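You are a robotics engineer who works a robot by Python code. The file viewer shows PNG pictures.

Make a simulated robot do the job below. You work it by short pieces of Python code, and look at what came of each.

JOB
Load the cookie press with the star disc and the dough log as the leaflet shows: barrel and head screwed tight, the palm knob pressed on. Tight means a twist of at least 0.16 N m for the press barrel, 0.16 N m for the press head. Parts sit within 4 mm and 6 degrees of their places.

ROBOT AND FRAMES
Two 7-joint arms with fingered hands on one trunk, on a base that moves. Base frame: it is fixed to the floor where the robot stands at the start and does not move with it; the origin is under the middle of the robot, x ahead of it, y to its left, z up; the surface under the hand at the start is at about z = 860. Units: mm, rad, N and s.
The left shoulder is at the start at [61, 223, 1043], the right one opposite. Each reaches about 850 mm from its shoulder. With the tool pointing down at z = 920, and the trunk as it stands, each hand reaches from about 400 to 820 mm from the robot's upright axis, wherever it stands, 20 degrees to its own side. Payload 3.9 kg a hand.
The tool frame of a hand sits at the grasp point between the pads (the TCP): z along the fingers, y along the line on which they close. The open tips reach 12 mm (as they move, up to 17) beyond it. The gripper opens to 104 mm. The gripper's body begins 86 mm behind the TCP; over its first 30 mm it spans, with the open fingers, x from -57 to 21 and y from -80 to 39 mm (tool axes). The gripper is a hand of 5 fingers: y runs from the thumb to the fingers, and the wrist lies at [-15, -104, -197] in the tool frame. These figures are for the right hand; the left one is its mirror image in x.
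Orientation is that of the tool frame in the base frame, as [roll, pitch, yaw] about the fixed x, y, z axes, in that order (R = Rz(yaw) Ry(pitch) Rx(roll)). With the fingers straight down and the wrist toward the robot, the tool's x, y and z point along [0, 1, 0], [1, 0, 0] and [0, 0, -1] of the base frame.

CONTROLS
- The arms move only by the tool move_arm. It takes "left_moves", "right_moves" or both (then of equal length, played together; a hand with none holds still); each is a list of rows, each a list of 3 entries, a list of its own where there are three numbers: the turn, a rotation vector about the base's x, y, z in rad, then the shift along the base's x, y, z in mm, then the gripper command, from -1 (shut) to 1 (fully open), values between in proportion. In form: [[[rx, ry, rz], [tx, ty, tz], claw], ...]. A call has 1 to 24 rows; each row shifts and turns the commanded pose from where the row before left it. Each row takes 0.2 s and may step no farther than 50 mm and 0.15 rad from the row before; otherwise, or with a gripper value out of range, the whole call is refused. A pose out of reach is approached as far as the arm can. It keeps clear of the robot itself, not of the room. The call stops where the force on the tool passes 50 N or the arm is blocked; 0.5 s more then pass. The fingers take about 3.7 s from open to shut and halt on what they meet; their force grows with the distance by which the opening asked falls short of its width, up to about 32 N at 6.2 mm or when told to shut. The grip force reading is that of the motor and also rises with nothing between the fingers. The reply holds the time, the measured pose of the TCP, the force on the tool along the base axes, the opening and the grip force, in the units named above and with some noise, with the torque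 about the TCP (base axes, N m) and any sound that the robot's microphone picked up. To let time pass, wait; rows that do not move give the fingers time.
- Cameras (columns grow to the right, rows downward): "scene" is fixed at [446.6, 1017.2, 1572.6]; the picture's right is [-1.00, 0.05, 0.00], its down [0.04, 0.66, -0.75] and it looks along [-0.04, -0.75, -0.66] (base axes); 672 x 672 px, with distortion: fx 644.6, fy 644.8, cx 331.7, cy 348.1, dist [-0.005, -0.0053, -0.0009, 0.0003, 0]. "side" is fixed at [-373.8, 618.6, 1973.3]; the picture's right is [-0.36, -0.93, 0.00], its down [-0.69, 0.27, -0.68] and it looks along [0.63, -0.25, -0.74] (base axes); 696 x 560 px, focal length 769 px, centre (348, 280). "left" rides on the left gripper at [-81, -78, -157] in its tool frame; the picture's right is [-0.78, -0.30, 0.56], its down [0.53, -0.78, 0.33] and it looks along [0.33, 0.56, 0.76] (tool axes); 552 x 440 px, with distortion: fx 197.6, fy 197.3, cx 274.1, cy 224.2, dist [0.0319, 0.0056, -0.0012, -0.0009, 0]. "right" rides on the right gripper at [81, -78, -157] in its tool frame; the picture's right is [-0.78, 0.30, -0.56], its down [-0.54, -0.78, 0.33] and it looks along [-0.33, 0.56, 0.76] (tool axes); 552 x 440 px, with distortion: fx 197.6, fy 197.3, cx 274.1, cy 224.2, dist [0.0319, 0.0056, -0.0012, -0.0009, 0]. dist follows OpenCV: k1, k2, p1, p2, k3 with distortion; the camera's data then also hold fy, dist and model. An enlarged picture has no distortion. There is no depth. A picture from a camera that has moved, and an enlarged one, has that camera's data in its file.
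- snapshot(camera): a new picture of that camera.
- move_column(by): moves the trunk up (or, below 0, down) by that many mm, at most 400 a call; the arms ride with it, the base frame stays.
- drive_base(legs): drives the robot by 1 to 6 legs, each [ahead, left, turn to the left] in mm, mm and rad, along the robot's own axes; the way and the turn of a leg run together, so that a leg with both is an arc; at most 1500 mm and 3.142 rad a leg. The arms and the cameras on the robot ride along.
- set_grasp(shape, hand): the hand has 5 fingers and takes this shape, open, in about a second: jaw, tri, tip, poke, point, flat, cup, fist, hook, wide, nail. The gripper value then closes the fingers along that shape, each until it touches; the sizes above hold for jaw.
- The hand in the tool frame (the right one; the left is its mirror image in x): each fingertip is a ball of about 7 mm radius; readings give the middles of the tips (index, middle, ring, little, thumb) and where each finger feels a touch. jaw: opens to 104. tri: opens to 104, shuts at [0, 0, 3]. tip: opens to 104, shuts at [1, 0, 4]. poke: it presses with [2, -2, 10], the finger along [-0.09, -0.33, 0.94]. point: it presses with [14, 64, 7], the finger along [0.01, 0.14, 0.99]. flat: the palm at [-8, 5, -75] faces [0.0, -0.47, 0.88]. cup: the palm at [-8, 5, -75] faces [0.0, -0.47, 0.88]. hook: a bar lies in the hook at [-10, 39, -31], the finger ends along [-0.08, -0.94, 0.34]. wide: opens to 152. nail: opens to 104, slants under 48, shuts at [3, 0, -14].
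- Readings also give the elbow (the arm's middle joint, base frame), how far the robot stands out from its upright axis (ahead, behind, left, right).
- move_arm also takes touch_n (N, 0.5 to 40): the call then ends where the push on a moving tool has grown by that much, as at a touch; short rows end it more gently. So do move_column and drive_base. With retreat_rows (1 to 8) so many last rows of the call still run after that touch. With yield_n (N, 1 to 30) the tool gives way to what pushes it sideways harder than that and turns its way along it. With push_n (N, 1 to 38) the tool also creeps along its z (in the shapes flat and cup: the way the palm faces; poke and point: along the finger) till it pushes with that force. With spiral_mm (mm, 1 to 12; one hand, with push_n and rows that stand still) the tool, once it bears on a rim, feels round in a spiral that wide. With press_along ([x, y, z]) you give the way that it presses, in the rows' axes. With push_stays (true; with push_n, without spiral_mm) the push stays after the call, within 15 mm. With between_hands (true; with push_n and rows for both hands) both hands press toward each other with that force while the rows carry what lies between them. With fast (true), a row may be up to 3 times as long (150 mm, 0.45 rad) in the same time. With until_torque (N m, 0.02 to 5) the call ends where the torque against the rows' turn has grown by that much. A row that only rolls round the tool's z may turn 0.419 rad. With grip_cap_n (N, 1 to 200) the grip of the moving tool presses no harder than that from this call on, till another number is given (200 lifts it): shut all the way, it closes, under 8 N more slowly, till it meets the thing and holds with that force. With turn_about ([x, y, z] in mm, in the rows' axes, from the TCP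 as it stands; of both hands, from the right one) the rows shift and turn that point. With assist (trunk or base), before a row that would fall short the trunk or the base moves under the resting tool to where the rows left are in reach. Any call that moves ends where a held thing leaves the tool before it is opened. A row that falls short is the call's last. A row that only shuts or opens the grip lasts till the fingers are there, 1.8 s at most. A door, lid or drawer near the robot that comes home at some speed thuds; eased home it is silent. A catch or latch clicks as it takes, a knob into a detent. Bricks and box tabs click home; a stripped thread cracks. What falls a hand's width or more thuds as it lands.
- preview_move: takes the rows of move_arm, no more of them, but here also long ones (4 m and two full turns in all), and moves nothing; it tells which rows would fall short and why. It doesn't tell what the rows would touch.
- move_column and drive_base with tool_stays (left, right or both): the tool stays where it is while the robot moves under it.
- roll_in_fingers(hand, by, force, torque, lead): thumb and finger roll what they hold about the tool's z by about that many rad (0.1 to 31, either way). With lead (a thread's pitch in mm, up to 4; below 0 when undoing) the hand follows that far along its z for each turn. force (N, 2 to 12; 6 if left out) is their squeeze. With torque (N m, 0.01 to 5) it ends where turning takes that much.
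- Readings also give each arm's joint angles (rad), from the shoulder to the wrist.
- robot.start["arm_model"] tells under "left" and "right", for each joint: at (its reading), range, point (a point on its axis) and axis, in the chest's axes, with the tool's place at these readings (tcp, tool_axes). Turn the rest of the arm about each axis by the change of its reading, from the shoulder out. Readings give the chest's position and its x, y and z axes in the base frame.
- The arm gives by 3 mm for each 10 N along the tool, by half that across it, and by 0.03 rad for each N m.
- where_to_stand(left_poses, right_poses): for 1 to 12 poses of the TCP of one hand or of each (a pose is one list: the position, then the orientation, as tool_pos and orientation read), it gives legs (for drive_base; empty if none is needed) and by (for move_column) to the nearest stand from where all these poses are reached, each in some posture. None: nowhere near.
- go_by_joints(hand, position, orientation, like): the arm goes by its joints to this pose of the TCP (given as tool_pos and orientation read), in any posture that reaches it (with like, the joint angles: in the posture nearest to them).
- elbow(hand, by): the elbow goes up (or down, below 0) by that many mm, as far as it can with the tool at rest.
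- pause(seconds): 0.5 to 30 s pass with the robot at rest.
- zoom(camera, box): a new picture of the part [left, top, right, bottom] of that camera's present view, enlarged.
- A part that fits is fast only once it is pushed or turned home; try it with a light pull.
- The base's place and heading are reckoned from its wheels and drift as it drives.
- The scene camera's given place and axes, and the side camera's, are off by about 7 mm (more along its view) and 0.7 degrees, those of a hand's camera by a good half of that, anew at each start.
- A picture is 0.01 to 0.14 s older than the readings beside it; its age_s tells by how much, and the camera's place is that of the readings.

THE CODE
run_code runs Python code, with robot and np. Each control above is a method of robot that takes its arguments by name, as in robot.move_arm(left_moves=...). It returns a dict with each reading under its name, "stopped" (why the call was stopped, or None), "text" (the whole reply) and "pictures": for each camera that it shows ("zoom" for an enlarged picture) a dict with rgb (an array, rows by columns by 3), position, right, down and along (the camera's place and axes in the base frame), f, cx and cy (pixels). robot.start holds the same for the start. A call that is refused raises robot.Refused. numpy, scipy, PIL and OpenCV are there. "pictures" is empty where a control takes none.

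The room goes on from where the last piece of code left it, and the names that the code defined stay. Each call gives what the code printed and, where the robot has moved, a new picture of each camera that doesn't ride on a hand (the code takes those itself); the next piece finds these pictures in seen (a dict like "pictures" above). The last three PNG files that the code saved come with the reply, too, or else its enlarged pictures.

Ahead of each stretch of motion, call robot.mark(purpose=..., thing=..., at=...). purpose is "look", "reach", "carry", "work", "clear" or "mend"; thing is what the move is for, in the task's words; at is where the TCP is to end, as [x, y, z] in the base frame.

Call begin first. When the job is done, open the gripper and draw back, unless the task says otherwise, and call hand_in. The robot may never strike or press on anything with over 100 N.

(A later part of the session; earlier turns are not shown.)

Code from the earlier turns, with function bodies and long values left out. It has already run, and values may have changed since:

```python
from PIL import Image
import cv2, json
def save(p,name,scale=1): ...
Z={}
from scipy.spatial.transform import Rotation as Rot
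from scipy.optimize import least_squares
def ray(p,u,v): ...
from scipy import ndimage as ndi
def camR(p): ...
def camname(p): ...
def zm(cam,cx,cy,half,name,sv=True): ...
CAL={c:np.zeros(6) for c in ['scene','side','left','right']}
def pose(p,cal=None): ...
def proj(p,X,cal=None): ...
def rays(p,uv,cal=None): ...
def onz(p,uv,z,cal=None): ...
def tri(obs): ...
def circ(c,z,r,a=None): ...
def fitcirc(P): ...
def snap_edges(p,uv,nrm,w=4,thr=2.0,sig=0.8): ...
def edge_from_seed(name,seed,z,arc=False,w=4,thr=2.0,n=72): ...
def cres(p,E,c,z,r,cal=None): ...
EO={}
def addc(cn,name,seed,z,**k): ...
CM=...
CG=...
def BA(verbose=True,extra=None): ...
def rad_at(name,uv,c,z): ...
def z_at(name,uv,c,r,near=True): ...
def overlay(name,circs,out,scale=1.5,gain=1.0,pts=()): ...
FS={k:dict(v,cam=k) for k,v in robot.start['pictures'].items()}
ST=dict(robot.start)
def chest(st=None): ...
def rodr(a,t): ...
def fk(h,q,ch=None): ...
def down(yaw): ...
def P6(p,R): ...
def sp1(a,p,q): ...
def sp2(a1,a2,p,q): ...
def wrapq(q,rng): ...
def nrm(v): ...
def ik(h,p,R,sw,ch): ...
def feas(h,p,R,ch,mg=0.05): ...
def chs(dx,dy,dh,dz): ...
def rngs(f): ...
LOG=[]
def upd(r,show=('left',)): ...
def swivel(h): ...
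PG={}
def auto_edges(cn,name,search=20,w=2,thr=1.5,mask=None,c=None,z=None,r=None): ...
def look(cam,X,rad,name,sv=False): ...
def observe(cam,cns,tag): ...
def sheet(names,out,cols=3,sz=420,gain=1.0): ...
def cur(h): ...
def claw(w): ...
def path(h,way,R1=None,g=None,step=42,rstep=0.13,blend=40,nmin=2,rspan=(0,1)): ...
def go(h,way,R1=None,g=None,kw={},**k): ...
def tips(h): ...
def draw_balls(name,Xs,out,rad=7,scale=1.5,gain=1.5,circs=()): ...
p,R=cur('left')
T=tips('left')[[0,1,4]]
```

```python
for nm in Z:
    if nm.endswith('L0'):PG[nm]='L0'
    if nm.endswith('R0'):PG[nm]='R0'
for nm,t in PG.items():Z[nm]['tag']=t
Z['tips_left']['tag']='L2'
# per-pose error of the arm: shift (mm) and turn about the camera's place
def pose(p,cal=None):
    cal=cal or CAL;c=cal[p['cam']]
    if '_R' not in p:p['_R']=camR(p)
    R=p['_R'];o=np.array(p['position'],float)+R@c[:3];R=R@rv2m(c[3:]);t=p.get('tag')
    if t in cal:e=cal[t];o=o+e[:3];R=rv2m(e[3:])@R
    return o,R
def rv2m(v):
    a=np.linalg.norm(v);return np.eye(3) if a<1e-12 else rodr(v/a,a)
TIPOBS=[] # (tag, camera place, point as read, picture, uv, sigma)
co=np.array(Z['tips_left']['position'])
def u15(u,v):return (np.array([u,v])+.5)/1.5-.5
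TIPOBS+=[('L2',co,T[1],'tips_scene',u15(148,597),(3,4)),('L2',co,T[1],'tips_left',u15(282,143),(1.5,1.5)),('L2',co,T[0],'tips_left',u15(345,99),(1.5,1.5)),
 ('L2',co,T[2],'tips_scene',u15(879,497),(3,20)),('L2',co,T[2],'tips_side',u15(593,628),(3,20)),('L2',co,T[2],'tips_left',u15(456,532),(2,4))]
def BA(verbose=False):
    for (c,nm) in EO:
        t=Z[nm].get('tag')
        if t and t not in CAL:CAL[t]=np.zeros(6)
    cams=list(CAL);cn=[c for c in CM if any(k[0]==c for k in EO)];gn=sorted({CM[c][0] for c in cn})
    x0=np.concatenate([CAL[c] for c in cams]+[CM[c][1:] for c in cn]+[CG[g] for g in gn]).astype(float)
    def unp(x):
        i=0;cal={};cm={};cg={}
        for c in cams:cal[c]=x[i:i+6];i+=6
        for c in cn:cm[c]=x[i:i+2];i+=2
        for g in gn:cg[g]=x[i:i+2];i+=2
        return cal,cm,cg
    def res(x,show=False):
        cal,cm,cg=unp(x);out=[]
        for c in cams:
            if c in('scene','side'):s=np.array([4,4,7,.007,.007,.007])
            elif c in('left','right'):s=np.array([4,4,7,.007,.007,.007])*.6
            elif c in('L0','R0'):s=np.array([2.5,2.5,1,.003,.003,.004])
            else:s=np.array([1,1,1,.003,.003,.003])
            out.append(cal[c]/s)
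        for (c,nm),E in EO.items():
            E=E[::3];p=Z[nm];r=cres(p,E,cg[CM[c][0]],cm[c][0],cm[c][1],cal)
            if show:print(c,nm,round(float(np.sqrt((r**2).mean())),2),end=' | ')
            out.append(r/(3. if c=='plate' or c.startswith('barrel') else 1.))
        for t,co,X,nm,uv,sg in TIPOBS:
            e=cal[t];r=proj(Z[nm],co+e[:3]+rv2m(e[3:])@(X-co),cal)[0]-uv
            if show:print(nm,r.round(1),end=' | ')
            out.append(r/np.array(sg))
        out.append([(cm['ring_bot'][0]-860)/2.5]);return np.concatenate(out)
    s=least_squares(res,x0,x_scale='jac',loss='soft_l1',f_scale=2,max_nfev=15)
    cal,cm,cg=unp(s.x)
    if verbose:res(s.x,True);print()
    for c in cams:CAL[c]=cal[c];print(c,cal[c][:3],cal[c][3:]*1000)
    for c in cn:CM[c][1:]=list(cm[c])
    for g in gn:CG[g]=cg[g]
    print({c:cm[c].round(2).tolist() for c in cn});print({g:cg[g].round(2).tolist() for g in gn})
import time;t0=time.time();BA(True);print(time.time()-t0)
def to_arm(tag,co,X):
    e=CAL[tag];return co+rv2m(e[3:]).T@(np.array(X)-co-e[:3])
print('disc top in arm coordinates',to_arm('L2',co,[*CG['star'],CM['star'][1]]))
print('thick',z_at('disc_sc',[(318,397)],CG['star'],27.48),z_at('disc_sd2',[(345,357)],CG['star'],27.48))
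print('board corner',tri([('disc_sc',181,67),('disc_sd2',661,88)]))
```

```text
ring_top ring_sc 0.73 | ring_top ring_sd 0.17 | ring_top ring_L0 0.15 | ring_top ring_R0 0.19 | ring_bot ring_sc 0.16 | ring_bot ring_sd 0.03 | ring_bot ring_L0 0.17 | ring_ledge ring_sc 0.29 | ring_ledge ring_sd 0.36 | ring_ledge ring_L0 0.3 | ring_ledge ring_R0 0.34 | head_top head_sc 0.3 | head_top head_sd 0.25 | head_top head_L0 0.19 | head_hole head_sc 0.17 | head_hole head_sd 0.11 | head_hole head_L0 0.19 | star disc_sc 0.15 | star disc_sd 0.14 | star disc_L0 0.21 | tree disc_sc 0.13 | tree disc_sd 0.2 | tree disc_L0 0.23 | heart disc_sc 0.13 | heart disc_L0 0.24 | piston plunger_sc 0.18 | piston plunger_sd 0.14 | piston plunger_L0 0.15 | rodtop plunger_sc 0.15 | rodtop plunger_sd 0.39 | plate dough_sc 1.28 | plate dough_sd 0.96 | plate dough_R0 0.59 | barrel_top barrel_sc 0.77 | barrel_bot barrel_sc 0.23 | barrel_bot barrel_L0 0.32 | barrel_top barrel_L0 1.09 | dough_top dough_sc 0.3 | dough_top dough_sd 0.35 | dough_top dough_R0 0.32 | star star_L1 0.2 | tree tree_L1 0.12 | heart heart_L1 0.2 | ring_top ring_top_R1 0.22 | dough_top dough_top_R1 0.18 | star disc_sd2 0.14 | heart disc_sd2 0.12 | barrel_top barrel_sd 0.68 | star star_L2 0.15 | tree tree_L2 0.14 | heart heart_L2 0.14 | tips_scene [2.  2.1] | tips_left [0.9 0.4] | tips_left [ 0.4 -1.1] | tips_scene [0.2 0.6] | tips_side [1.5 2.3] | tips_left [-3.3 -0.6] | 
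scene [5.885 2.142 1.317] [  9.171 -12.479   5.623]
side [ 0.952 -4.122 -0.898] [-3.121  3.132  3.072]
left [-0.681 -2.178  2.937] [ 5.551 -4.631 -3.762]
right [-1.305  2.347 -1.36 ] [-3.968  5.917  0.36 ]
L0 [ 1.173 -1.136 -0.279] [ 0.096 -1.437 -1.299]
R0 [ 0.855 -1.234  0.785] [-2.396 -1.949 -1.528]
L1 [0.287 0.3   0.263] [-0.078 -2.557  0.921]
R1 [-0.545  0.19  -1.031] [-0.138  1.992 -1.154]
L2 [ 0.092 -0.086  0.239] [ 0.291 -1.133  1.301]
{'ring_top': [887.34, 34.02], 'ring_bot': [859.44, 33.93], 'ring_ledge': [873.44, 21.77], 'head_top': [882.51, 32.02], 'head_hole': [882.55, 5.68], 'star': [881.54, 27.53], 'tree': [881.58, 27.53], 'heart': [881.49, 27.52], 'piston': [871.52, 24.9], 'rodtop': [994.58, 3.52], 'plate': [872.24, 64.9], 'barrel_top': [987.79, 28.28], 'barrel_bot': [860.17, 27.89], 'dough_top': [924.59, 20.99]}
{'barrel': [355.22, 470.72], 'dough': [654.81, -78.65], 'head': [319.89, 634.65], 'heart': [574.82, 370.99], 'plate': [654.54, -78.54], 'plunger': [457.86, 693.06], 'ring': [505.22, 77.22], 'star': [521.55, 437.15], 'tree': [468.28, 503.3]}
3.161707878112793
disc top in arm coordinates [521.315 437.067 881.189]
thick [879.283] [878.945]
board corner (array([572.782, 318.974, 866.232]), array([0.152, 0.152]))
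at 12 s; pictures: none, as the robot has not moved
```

```python
r=go('left',[[520.9,436.7,915],[520.9,436.7,884]],down(0),claw(72),step=25)
T=tips('left')[[0,1,4]];print(T)
observe('left',['star','heart'],'L3')
look('scene',[521,437,885],55,'g_sc');draw_balls('g_sc',T,'a.png',circs=[(CG['star'],881.5,27.5)])
assert abs(T[:2,2].mean()-880)<1.3 and np.linalg.norm(cur('left')[0][:2]-[520.9,436.7])<1.8
def still(h,w,n=1,**kw):
    return upd(robot.move_arm(**{h+'_moves':[[[0,0,0],[0,0,0],w]]*n},**kw),(h,))
r=still('left',-1,grip_cap_n=6)
print(r['text'])
T=tips('left')[[0,1,4]]
look('scene',[521,437,885],55,'g_sc');draw_balls('g_sc',T,'b.png',circs=[(CG['star'],881.5,27.5)])
look('left',[521,437,882],50,'g_L');draw_balls('g_L',T,'c.png',circs=[(CG['star'],881.5,27.5)])
```

```text
t 13.1 stopped None ["left joints allow a turn about the tool's z of: [1.92, -2.269]"]
  left [523.7, 438.9, 883.5] [-3.14, 0.001, 1.568] F [-1.0, 0.3, 0.6] T [0.01, 0.03, 0.01] w 71.4 g 0.0 elbow [170.9, 621.1, 1098.1] sw 73 q [0.897, 0.81, -1.08, 1.576, 0.684, -1.045, 0.784]
   {"left joints allow a turn about the tool's z of": [1.92, -2.269]}
[[566.569 429.877 879.941]
 [566.819 448.474 878.522]
 [480.196 439.219 880.769]]
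star_L3 68 [-0.734 -0.271] -0.09 (3, 3) [ 445.5  358.  1040.2]
heart_L3 72 [-1.041 -0.208] -0.1 (4, 4) [ 445.5  358.  1040.2]
Traceback (most recent call last):
  File "code22", line 6, in <module>
    assert abs(T[:2,2].mean()-880)<1.3 and np.linalg.norm(cur('left')[0][:2]-[520.9,436.7])<1.8
           ^^^^^^^^^^^^^^^^^^^^^^^^^^^^^^^^^^^^^^^^^^^^^^^^^^^^^^^^^^^^^^^^^^^^^^^^^^^^^^^^^^^^
AssertionError
at 13 s; pictures: scene, side, a.png
```

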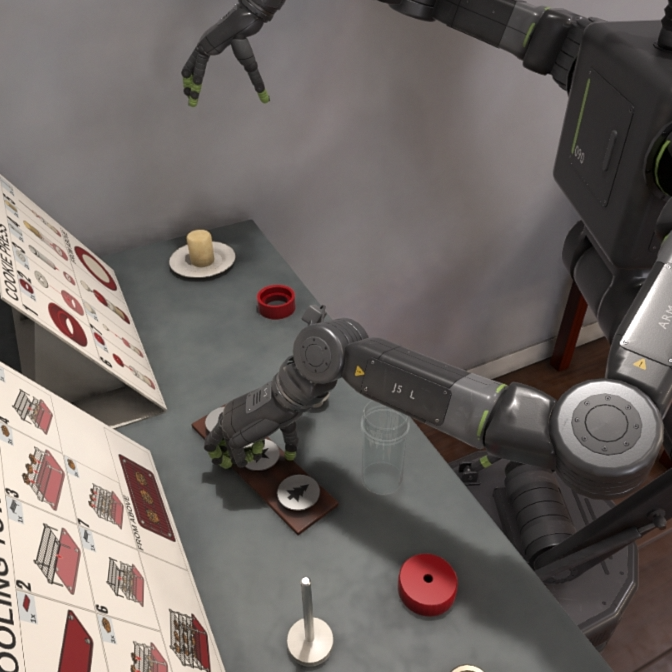

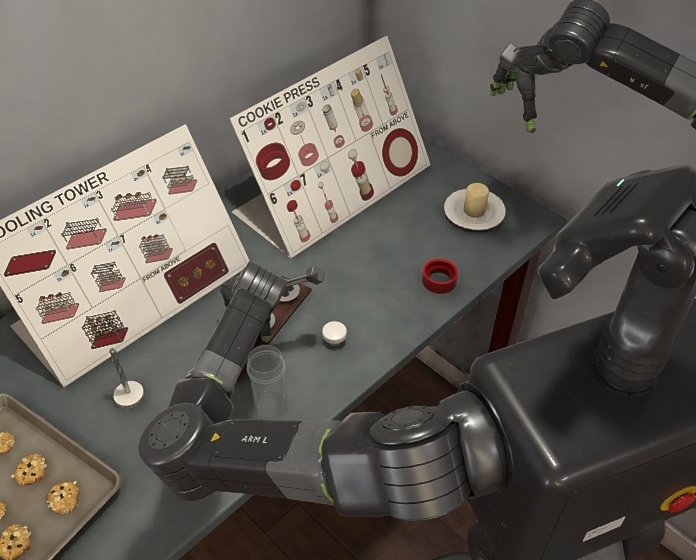

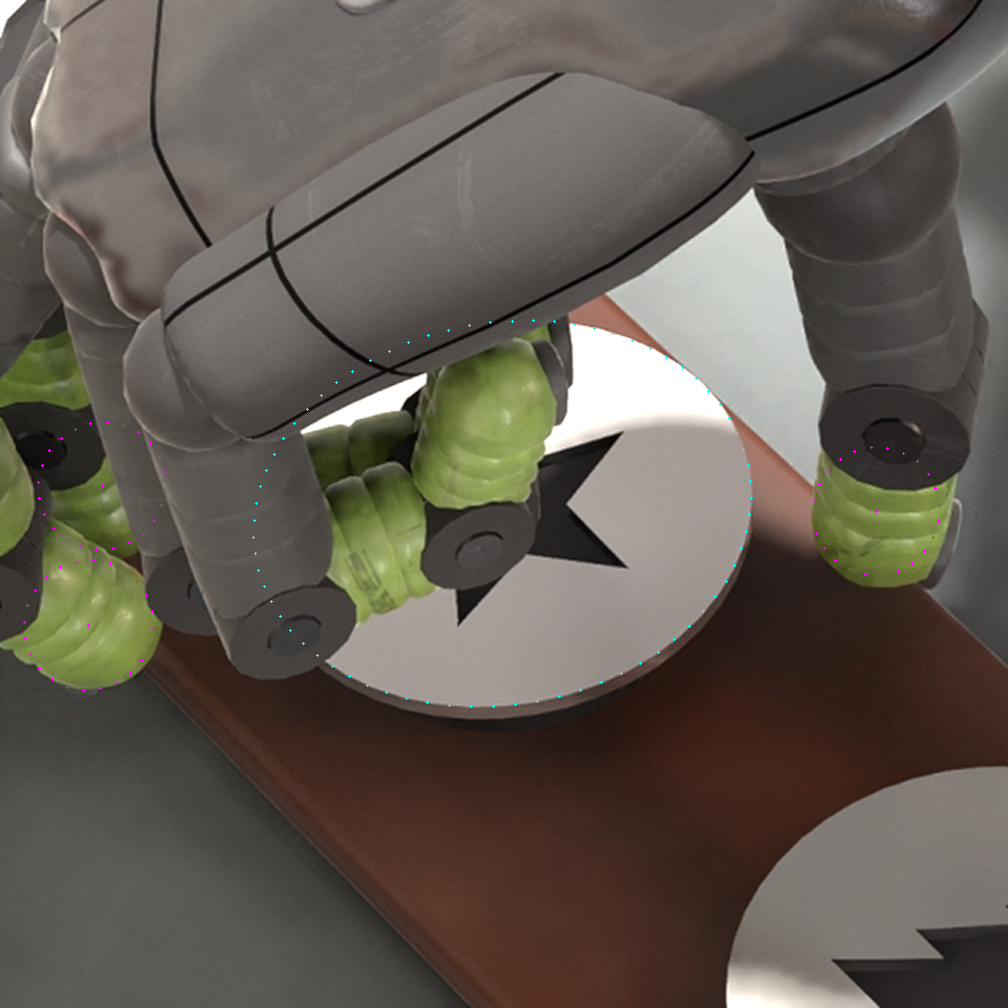

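```python
for l in LOG:print(l['t'],l['right_tool_pos'],l['right_orientation'],l['chest position'],l['robot x, y, heading'],l['left_tool_pos'],fk('left',l['left_joint angles'],chest(l))[0])
for i in range(3):
    r=robot.snapshot(camera='left');print(r['pictures']['left']['position'],r.keys())
p,R=cur('left');print(p+R@[-81,-78,-157])
```

```text
4.4 [563.6, -63.1, 1189.9] [-3.138, 0.002, 1.57] [-12.0, 177.7, 1049.2] [-35.8, 173.5, 0.0] [354.1, 552.4, 1102.7] [ 352.905  552.415 1104.717]
7.9 [563.7, -62.1, 1188.9] [-3.138, 0.002, 1.57] [-63.4, 176.9, 1242.6] [-35.9, 173.5, 0.0] [354.4, 553.2, 1101.0] [ 351.752  550.934 1102.399]
8.8 [563.0, -62.3, 1189.8] [-3.14, 0.002, 1.57] [-63.4, 176.9, 1242.5] [-35.9, 173.5, 0.0] [353.9, 552.9, 1102.5] [ 351.734  551.194 1102.874]
11.9 [564.6, -63.0, 1189.9] [-3.138, 0.001, 1.57] [-61.6, 176.6, 1242.5] [-35.9, 173.5, 0.0] [518.9, 437.7, 947.4] [518.054 437.222 947.989]
13.1 [564.5, -62.9, 1189.9] [-3.14, 0.002, 1.57] [-61.6, 176.6, 1242.5] [-35.9, 173.5, 0.0] [523.7, 438.9, 883.5] [522.509 437.476 884.74 ]
[ 445.5  358.  1040.2] dict_keys(['stopped', 'text', 'taken', 'pictures'])
[ 445.5  358.  1040.2] dict_keys(['stopped', 'text', 'taken', 'pictures'])
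[ 445.5  358.  1040.2] dict_keys(['stopped', 'text', 'taken', 'pictures'])
[ 445.724  358.275 1040.705]
at 13 s; pictures: none, as the robot has not moved
```

```python
def rel(h,d,g,rv=(0,0,0),n=1,**kw):
    return upd(robot.move_arm(**{h+'_moves':[[[float(x)/n for x in rv],[float(x)/n for x in d],float(g)]]*n},**kw),(h,))
r=rel('left',[-2.7,-2.0,0.7],claw(64),n=2)
T=tips('left')[[0,1,4]];print(T)
assert abs(T[:2,2].mean()-880)<1.5 and np.linalg.norm(cur('left')[0][:2]-[520.5,436.6])<2
r=still('left',-1,grip_cap_n=6)
print(ST['left_fingertips'])
T=tips('left')[[0,1,4]]
look('scene',[521,437,885],55,'g_sc');draw_balls('g_sc',T,'b.png',circs=[(CG['star'],881.5,27.5)])
look('left',[521,437,882],50,'g_L');draw_balls('g_L',T,'c.png',circs=[(CG['star'],881.5,27.5)])
```

```text
t 13.9 stopped None ["left joints allow a turn about the tool's z of: [1.92, -2.269]"]
  left [519.8, 435.7, 884.9] [3.142, 0.001, 1.568] F [0.4, -0.4, -0.9] T [0.02, 0.02, -0.02] w 63.2 g 0.1 elbow [166.2, 623.6, 1098.8] sw 73 q [0.892, 0.813, -1.08, 1.592, 0.674, -1.052, 0.798]
   {"left joints allow a turn about the tool's z of": [1.92, -2.269]}
[[559.074 426.986 880.793]
 [558.82  443.387 880.976]
 [479.799 435.809 882.216]]
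Traceback (most recent call last):
  File "code24", line 7, in <module>
    r=still('left',-1,grip_cap_n=6)
      ^^^^^
NameError: name 'still' is not defined
at 14 s; pictures: scene, side
```

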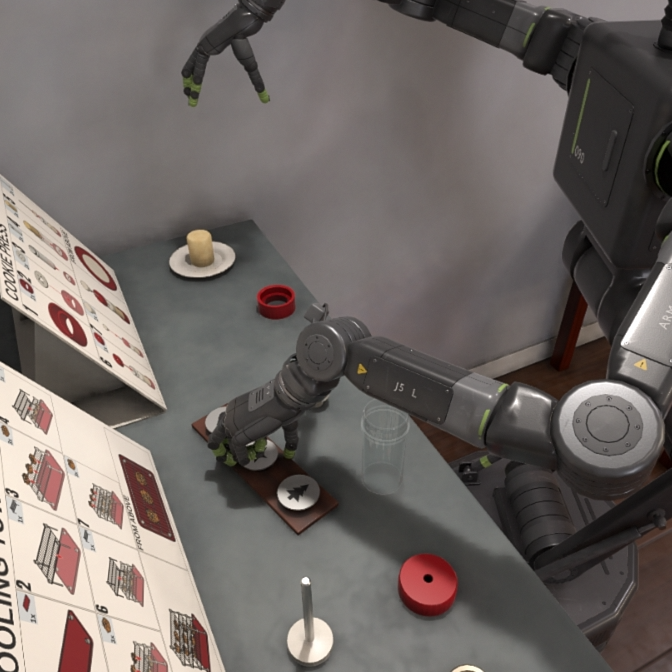

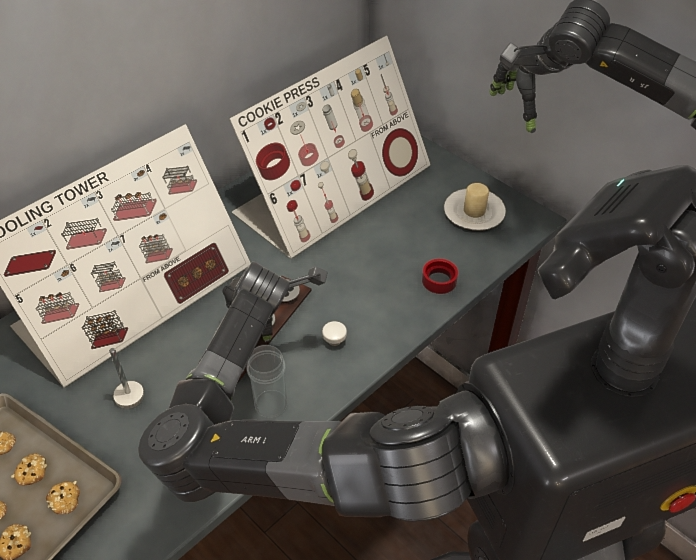

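```python
CMD={'left':[np.array([519.7,435.7,884.6]),down(0)],'right':[np.array([564.3,-62.9,1189.9]),down(0)]}
def mv(h,rows,**kw):
    rows=[[[float(x) for x in a],[float(x) for x in b],float(c)] for a,b,c in rows]
    r=upd(robot.move_arm(**{h+'_moves':rows},**kw),(h,))
    for a,b,c in rows:CMD[h][0]=CMD[h][0]+b;CMD[h][1]=rv2m(np.array(a))@CMD[h][1]
    p,R=cur(h);print('  meas-cmd',p-CMD[h][0],Rot.from_matrix(R@CMD[h][1].T).as_rotvec())
    if r['stopped'] or 'spiral_mm' in kw or 'yield_n' in kw:CMD[h]=[p,R]
    elif 'push_n' in kw:CMD[h][0][2]=p[2]
    return r
def rel(h,d,g,rv=(0,0,0),n=1,**kw):return mv(h,[[np.array(rv)/n,np.array(d)/n,g]]*n,**kw)
def still(h,g,n=1,**kw):return mv(h,[[[0,0,0],[0,0,0],g]]*n,**kw)
_path=path
def path(h,way,R1=None,g=None,**k):
    global cur
    c0=cur;cur=lambda hh:(CMD[hh][0].copy(),CMD[hh][1].copy())
    try:return _path(h,way,R1,g,**k)
    finally:cur=c0
def go(h,way,R1=None,g=None,kw={},pre=[],post=[],**k):
    rows=pre+path(h,way,R1,g,**k)+post;assert len(rows)<=24,len(rows)
    pv=robot.preview_move(**{h+'_moves':rows})
    if not pv['text'].startswith('every row'):print(pv['text']);raise RuntimeError('preview')
    return mv(h,rows,**kw)
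def hold(g):return [[0.,0.,0.],[0.,0.,0.],float(g)]
r=mv('left',[[[0,0,0],[0.8,1.0,-1.0],claw(64)],hold(-1)],grip_cap_n=6)
print(ST['left_fingertips'])
T=tips('left')[[0,1,4]]
look('scene',[521,437,885],55,'g_sc');draw_balls('g_sc',T,'b.png',circs=[(CG['star'],881.5,27.5)])
look('left',[521,437,882],50,'g_L');draw_balls('g_L',T,'c.png',circs=[(CG['star'],881.5,27.5)])
```

```text
t 15.7 stopped None ["left joints allow a turn about the tool's z of: [1.92, -2.269]"]
  left [519.7, 436.1, 884.5] [3.142, 0.001, 1.568] F [-0.6, -1.1, 0.3] T [0.0, 0.02, -0.01] w 41.9 g 6.5 elbow [163.4, 624.8, 1100.5] sw 73 q [0.892, 0.813, -1.08, 1.592, 0.675, -1.052, 0.796]
   {'left_touch': [None, None, None, None, [-0.5, -18.7, 3.4]], "left joints allow a turn about the tool's z of": [1.92, -2.269]}
  meas-cmd [-0.8 -0.6  0.9] [-0.001  0.    -0.003]
[[-9.7, 26.4, 3.3], [9.0, 26.5, 2.8], [25.1, -6.8, -59.3], [36.4, -7.6, -66.3], [-1.2, -25.7, 1.5]]
at 16 s; pictures: scene, side, b.png, c.png
```

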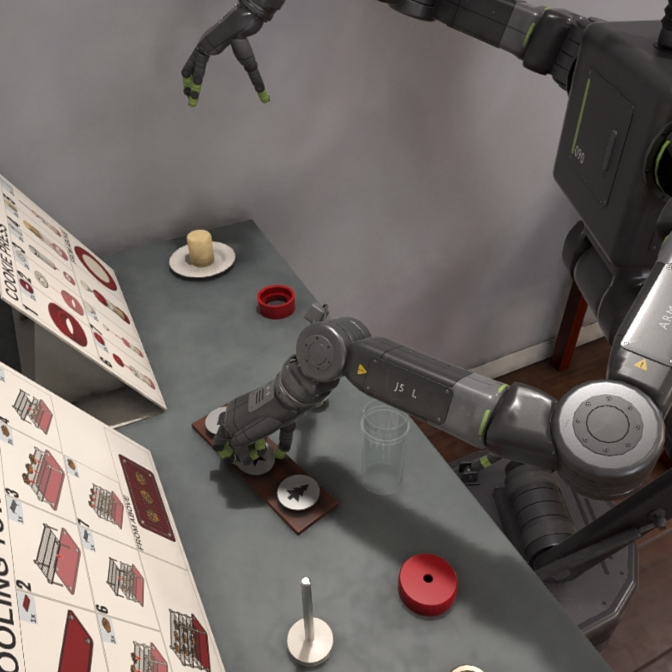

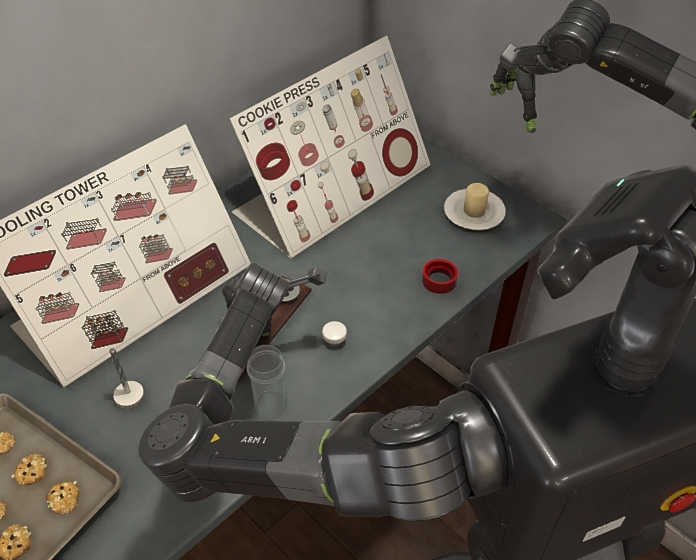

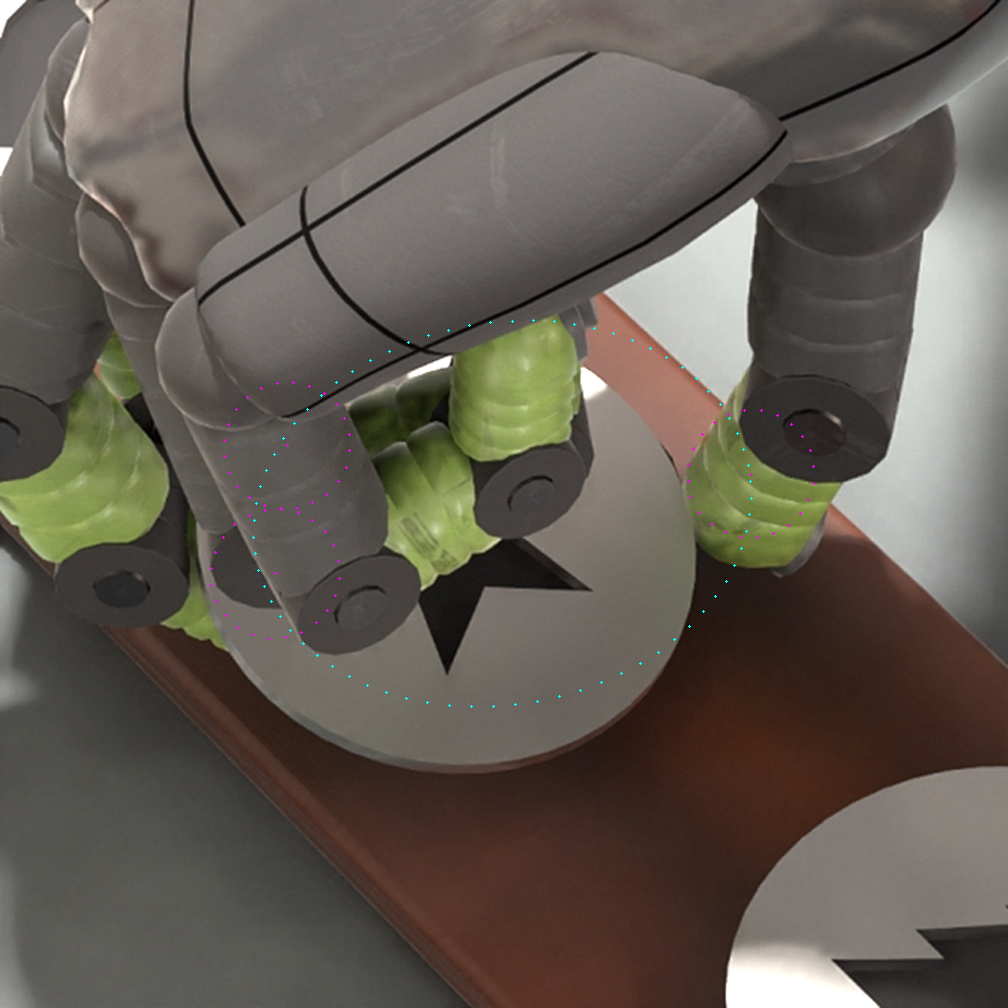

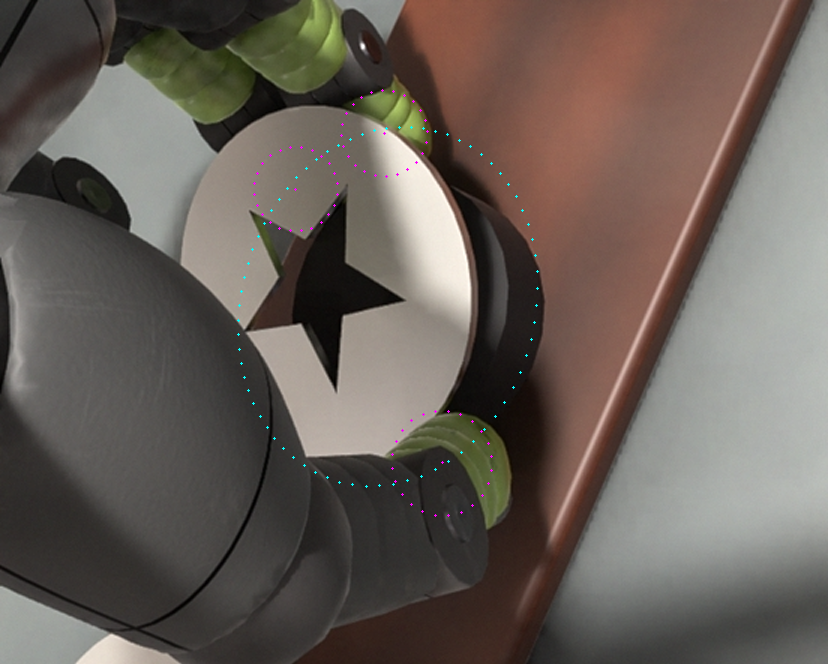

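```python
look('scene',[524,442,885],55,'t_sc',True)
look('left',[524,442,885],48,'t_L',True)
look('side',[524,442,885],55,'t_sd',True)
for n in['t_sc','t_L']:
    Image.fromarray(np.clip(np.asarray(Z[n]['rgb'])*1.5,0,255).astype(np.uint8)).save(n+'.png')
```

```text
at 16 s; pictures: t_sd.png, t_sc.png, t_L.png
```

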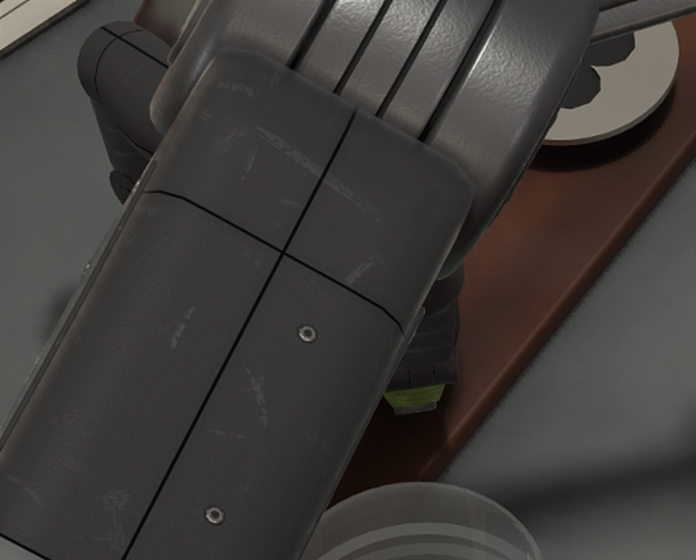

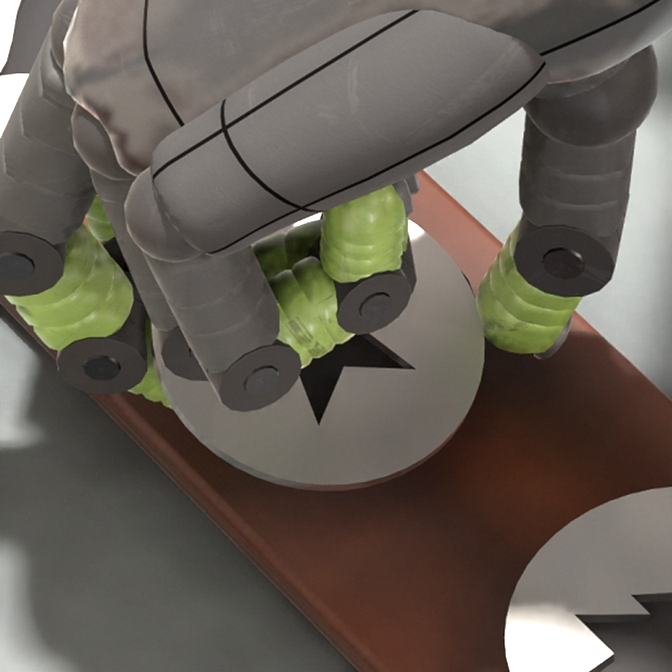

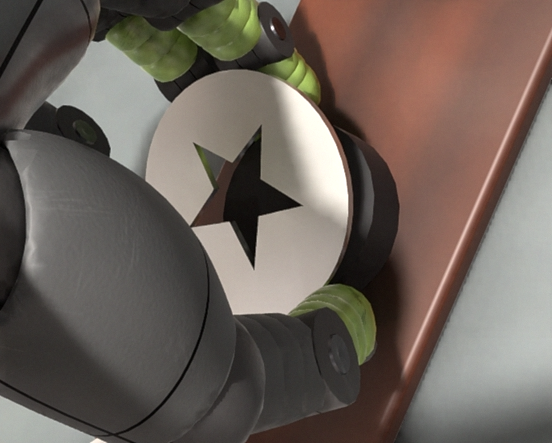

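```python
def circ3(c,n,r,a):
    e1=nrm(np.cross([0,1,0],n));e2=np.cross(n,e1);return c+r*(np.cos(a)[:,None]*e1+np.sin(a)[:,None]*e2)
def cres3(p,E,c,n,r):
    E=np.array(E,float)
    def f(uv):
        o,d=rays(p,uv);P=o+d*(((c-o)@n)/(d@n))[:,None];return np.linalg.norm(P-c,axis=1)-r
    m=len(E);F=f(np.r_[E,E+[.1,0],E+[0,.1]]);f0=F[:m]
    return f0/(np.hypot(F[m:2*m]-f0,F[2*m:]-f0)/.1)
def fit3(obs,c0,n0,r,refine=True,thr=2):
    x=np.r_[c0,n0[0]/n0[2],n0[1]/n0[2]].astype(float);N=lambda x:nrm(np.array([x[3],x[4],1.]))
    def sol(x,obs):return least_squares(lambda x:np.concatenate([cres3(Z[nm],E,x[:3],N(x),r) for nm,E in obs.items() if len(E)]),x,loss='cauchy',f_scale=.7,x_scale=[1,1,1,.03,.03]).x
    x=least_squares(lambda x:np.concatenate([cres3(Z[nm],E,x[:3],N(x),r) for nm,E in obs.items()]),x).x
    if refine:
        for it in range(2):
            o2={}
            for nm in obs:
                p=Z[nm];a=np.linspace(0,2*np.pi,91)[:-1];uv=proj(p,circ3(x[:3],N(x),r,a));t=proj(p,circ3(x[:3],N(x),r,a+1e-3))-uv;t/=np.linalg.norm(t,axis=1)[:,None]
                o2[nm]=snap_edges(p,uv,np.c_[t[:,1],-t[:,0]],2,thr)
            x=sol(x,o2)
        obs=o2
    print({nm:(len(E),float(np.median(np.abs(cres3(Z[nm],E,x[:3],N(x),r))).round(2))) for nm,E in obs.items()})
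    return x[:3],N(x)
def localize(tag,cam,cns):
    # pose error of a hand camera from things that have not moved
    observe(cam,cns,tag);ks=[(c,c+'_'+tag) for c in cns if (c,c+'_'+tag) in EO]
    def res(e):
        cal=dict(CAL);cal[tag]=e
        return np.concatenate([e/np.array([1,1,1,.003,.003,.003])]+[cres(Z[nm],EO[(c,nm)][::2],np.array(CG[CM[c][0]]),CM[c][1],CM[c][2],cal) for c,nm in ks])
    for c,nm in ks:Z[nm]['tag']=tag
    CAL[tag]=least_squares(res,np.zeros(6),x_scale=[1,1,1,.003,.003,.003]).x;print(tag,CAL[tag][:3],CAL[tag][3:]*1000)
for nm in['star_L3','heart_L3']:Z[nm]['tag']='L3'
localize('L4','left',['heart']);Z['t_L']['tag']='L4'
c,n=fit3({'t_L':[(146,180),(160,115),(235,70),(310,105),(348,200),(325,283),(250,315)],'t_sc':[(153,340),(185,425),(310,486),(430,450),(484,340),(440,245)]},[526,442,886],[0,0,1],27.53)
print(c,n,np.degrees(np.arccos(n[2])))
P=onz(Z['t_L'],[(355,165),(370,195),(371,230),(355,270),(225,200),(235,160),(255,133)],879);print('pedestal',fitcirc(P))
T=tips('left');print(T)
for t in T[[0,1,4]]:
    d=t-c;h=d@n;print('tip above top face',h,'radial',np.linalg.norm(d-h*n))
rim=circ3(c-2.5*n,n,27.5,np.linspace(0,2*np.pi,13));print(rim)
```

```text
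heart_L4 72 [-1.821 -1.351] -0.25 (12, 3) [ 442.4  354.9 1039.7]
L4 [0.393 0.75  0.96 ] [ 2.269 -2.429  0.815]
{'t_L': (36, 0.42), 't_sc': (35, 0.53)}
[527.49  445.331 887.472] [-0.327  0.194  0.925] 22.374061505664056
pedestal (array([521.493, 439.134]), np.float64(20.623769210853606))
[[546.071 426.323 881.199]
 [546.224 445.023 881.68 ]
 [512.995 461.278 943.778]
 [512.229 472.587 950.767]
 [493.996 434.97  883.012]]
tip above top face -15.57750432226191 radial 22.43374956827393
tip above top face -11.545990886974142 radial 15.852039598988966
tip above top face 4.821114692290244 radial 35.011977092911856
[[554.233 444.845 894.334]
 [551.651 458.333 890.584]
 [542.815 468.206 885.381]
 [530.092 471.82  880.119]
 [516.891 468.206 876.207]
 [506.749 458.333 874.695]
 [502.383 444.845 875.986]
 [504.965 431.357 879.736]
 [513.801 421.484 884.939]
 [526.524 417.87  890.201]
 [539.725 421.484 894.113]
 [549.868 431.357 895.626]
 [554.233 444.845 894.334]]
at 16 s; pictures: 089_zoom.png
```

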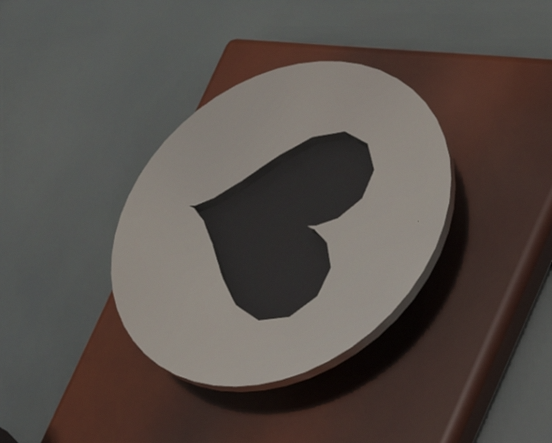

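```python
robot.mark(purpose='mend',thing='star disc',at=[526,444,885])
r=still('left',claw(74))
print(ST['left_fingertips'])
T=tips('left')[[0,1,4]]
look('scene',[528,442,885],60,'t_sc');draw_balls('t_sc',T,'b.png',circs=[(CG['star'],881.5,27.5)])
look('left',[524,442,882],52,'t_L');draw_balls('t_L',T,'c.png',circs=[(CG['star'],881.5,27.5)])
```

```text
t 16.7 stopped None ["left joints allow a turn about the tool's z of: [1.92, -2.269]"]
  left [519.7, 436.1, 884.6] [3.142, 0.001, 1.568] F [-0.6, 0.1, 0.1] T [0.01, 0.01, -0.02] w 73.0 g 0.0 elbow [163.4, 624.8, 1100.5] sw 73 q [0.892, 0.813, -1.08, 1.592, 0.675, -1.052, 0.796]
   {'left_mean force': [0.29, -0.09, 0.01], "left joints allow a turn about the tool's z of": [1.92, -2.269]}
  meas-cmd [-0.8 -0.6  1. ] [-0.001  0.    -0.003]
[[-8.7, 43.7, 3.8], [8.7, 44.5, 3.3], [24.6, -7.6, -55.9], [35.6, -7.7, -61.2], [0.1, -45.4, 2.6]]
at 17 s; pictures: scene, side, b.png, c.png
```

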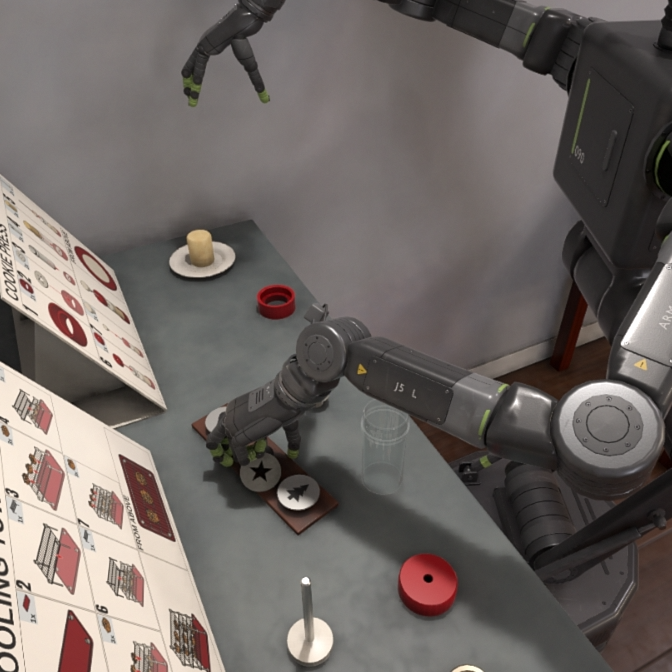

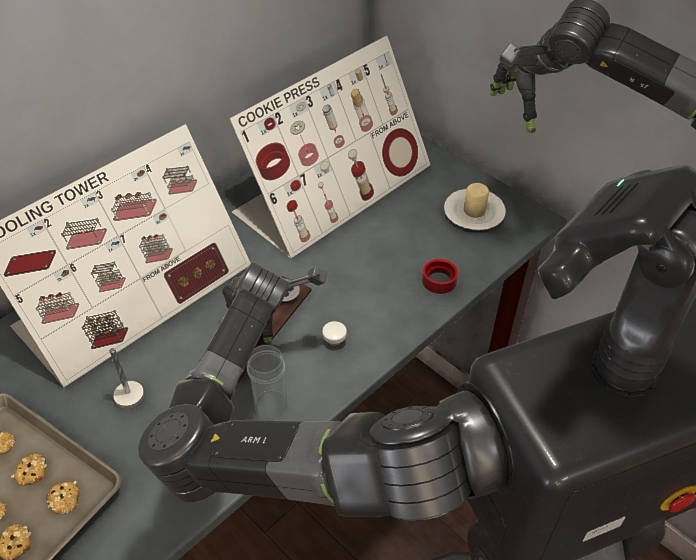

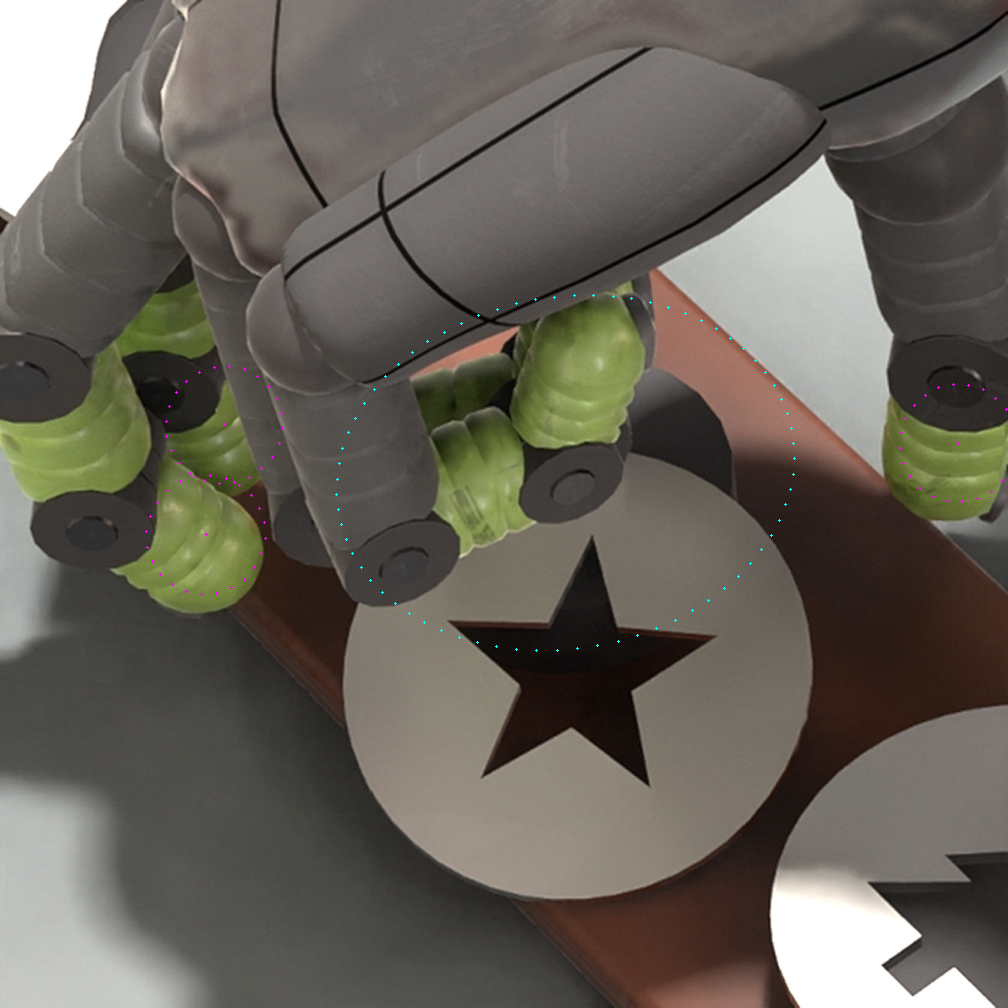

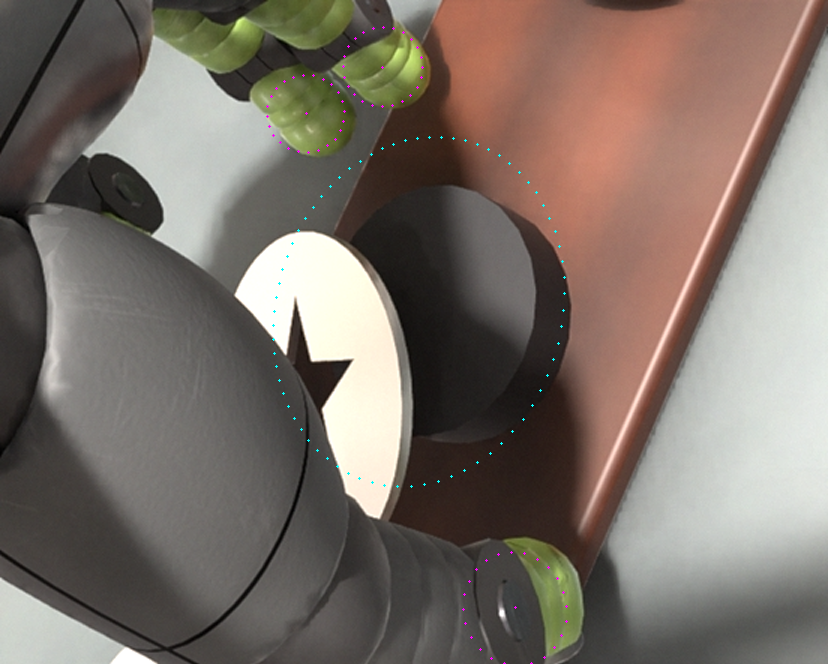

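```python
localize('L5','left',['heart']);Z['t_L']['tag']='L5'
o={'t_sc':[u15(*q) for q in[(343,680),(400,830),(565,898),(740,825),(812,660),(760,520),(650,455)]],'t_L':[u15(*q) for q in[(236,292),(270,243),(305,231),(360,270),(392,340),(401,430),(385,510)]]}
c,n=fit3(o,[520,462,880],[0,.4,.9],27.53)
print(c,n,np.degrees(np.arccos(n[2])))
print(circ3(c-2.5*n,n,27.5,np.linspace(0,2*np.pi,25))[:,2].min())
P=onz(Z['t_L'],[u15(*q) for q in[(355,235),(400,192),(450,185),(500,205),(532,270),(530,350),(490,415),(440,435)]],879);print('pedestal',fitcirc(P))
DC,DN=c-1.25*n,n
ax=nrm(np.cross(n,[0,0,1]));print(DC,ax,DC+36*ax,DC-36*ax)
T=tips('left')
look('scene',(T[0]+T[1])/2+[5,0,5],22,'f_sc');look('left',(T[0]+T[1])/2,22,'f_L');look('scene',T[4],22,'th_sc')
for nm in['f_sc','f_L','th_sc']:draw_balls(nm,T[[0,1,4]],nm+'.png',gain=2)
```

```text
heart_L5 72 [-1.73  -1.398] -0.25 (13, 2) [ 442.5  354.8 1039.8]
L5 [0.33  0.775 0.907] [ 2.44  -2.429  0.852]
{'t_sc': (76, 0.28), 't_L': (54, 0.37)}
[519.334 465.819 879.033] [-0.02   0.329  0.944] 19.2441303311932
867.6270236629409
pedestal (array([521.733, 437.612]), np.float64(20.375855481970454))
[519.359 465.408 877.853] [ 0.998  0.06  -0.   ] [555.295 467.551 877.853] [483.423 463.264 877.853]
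at 17 s; pictures: f_sc.png, f_L.png, th_sc.png
```

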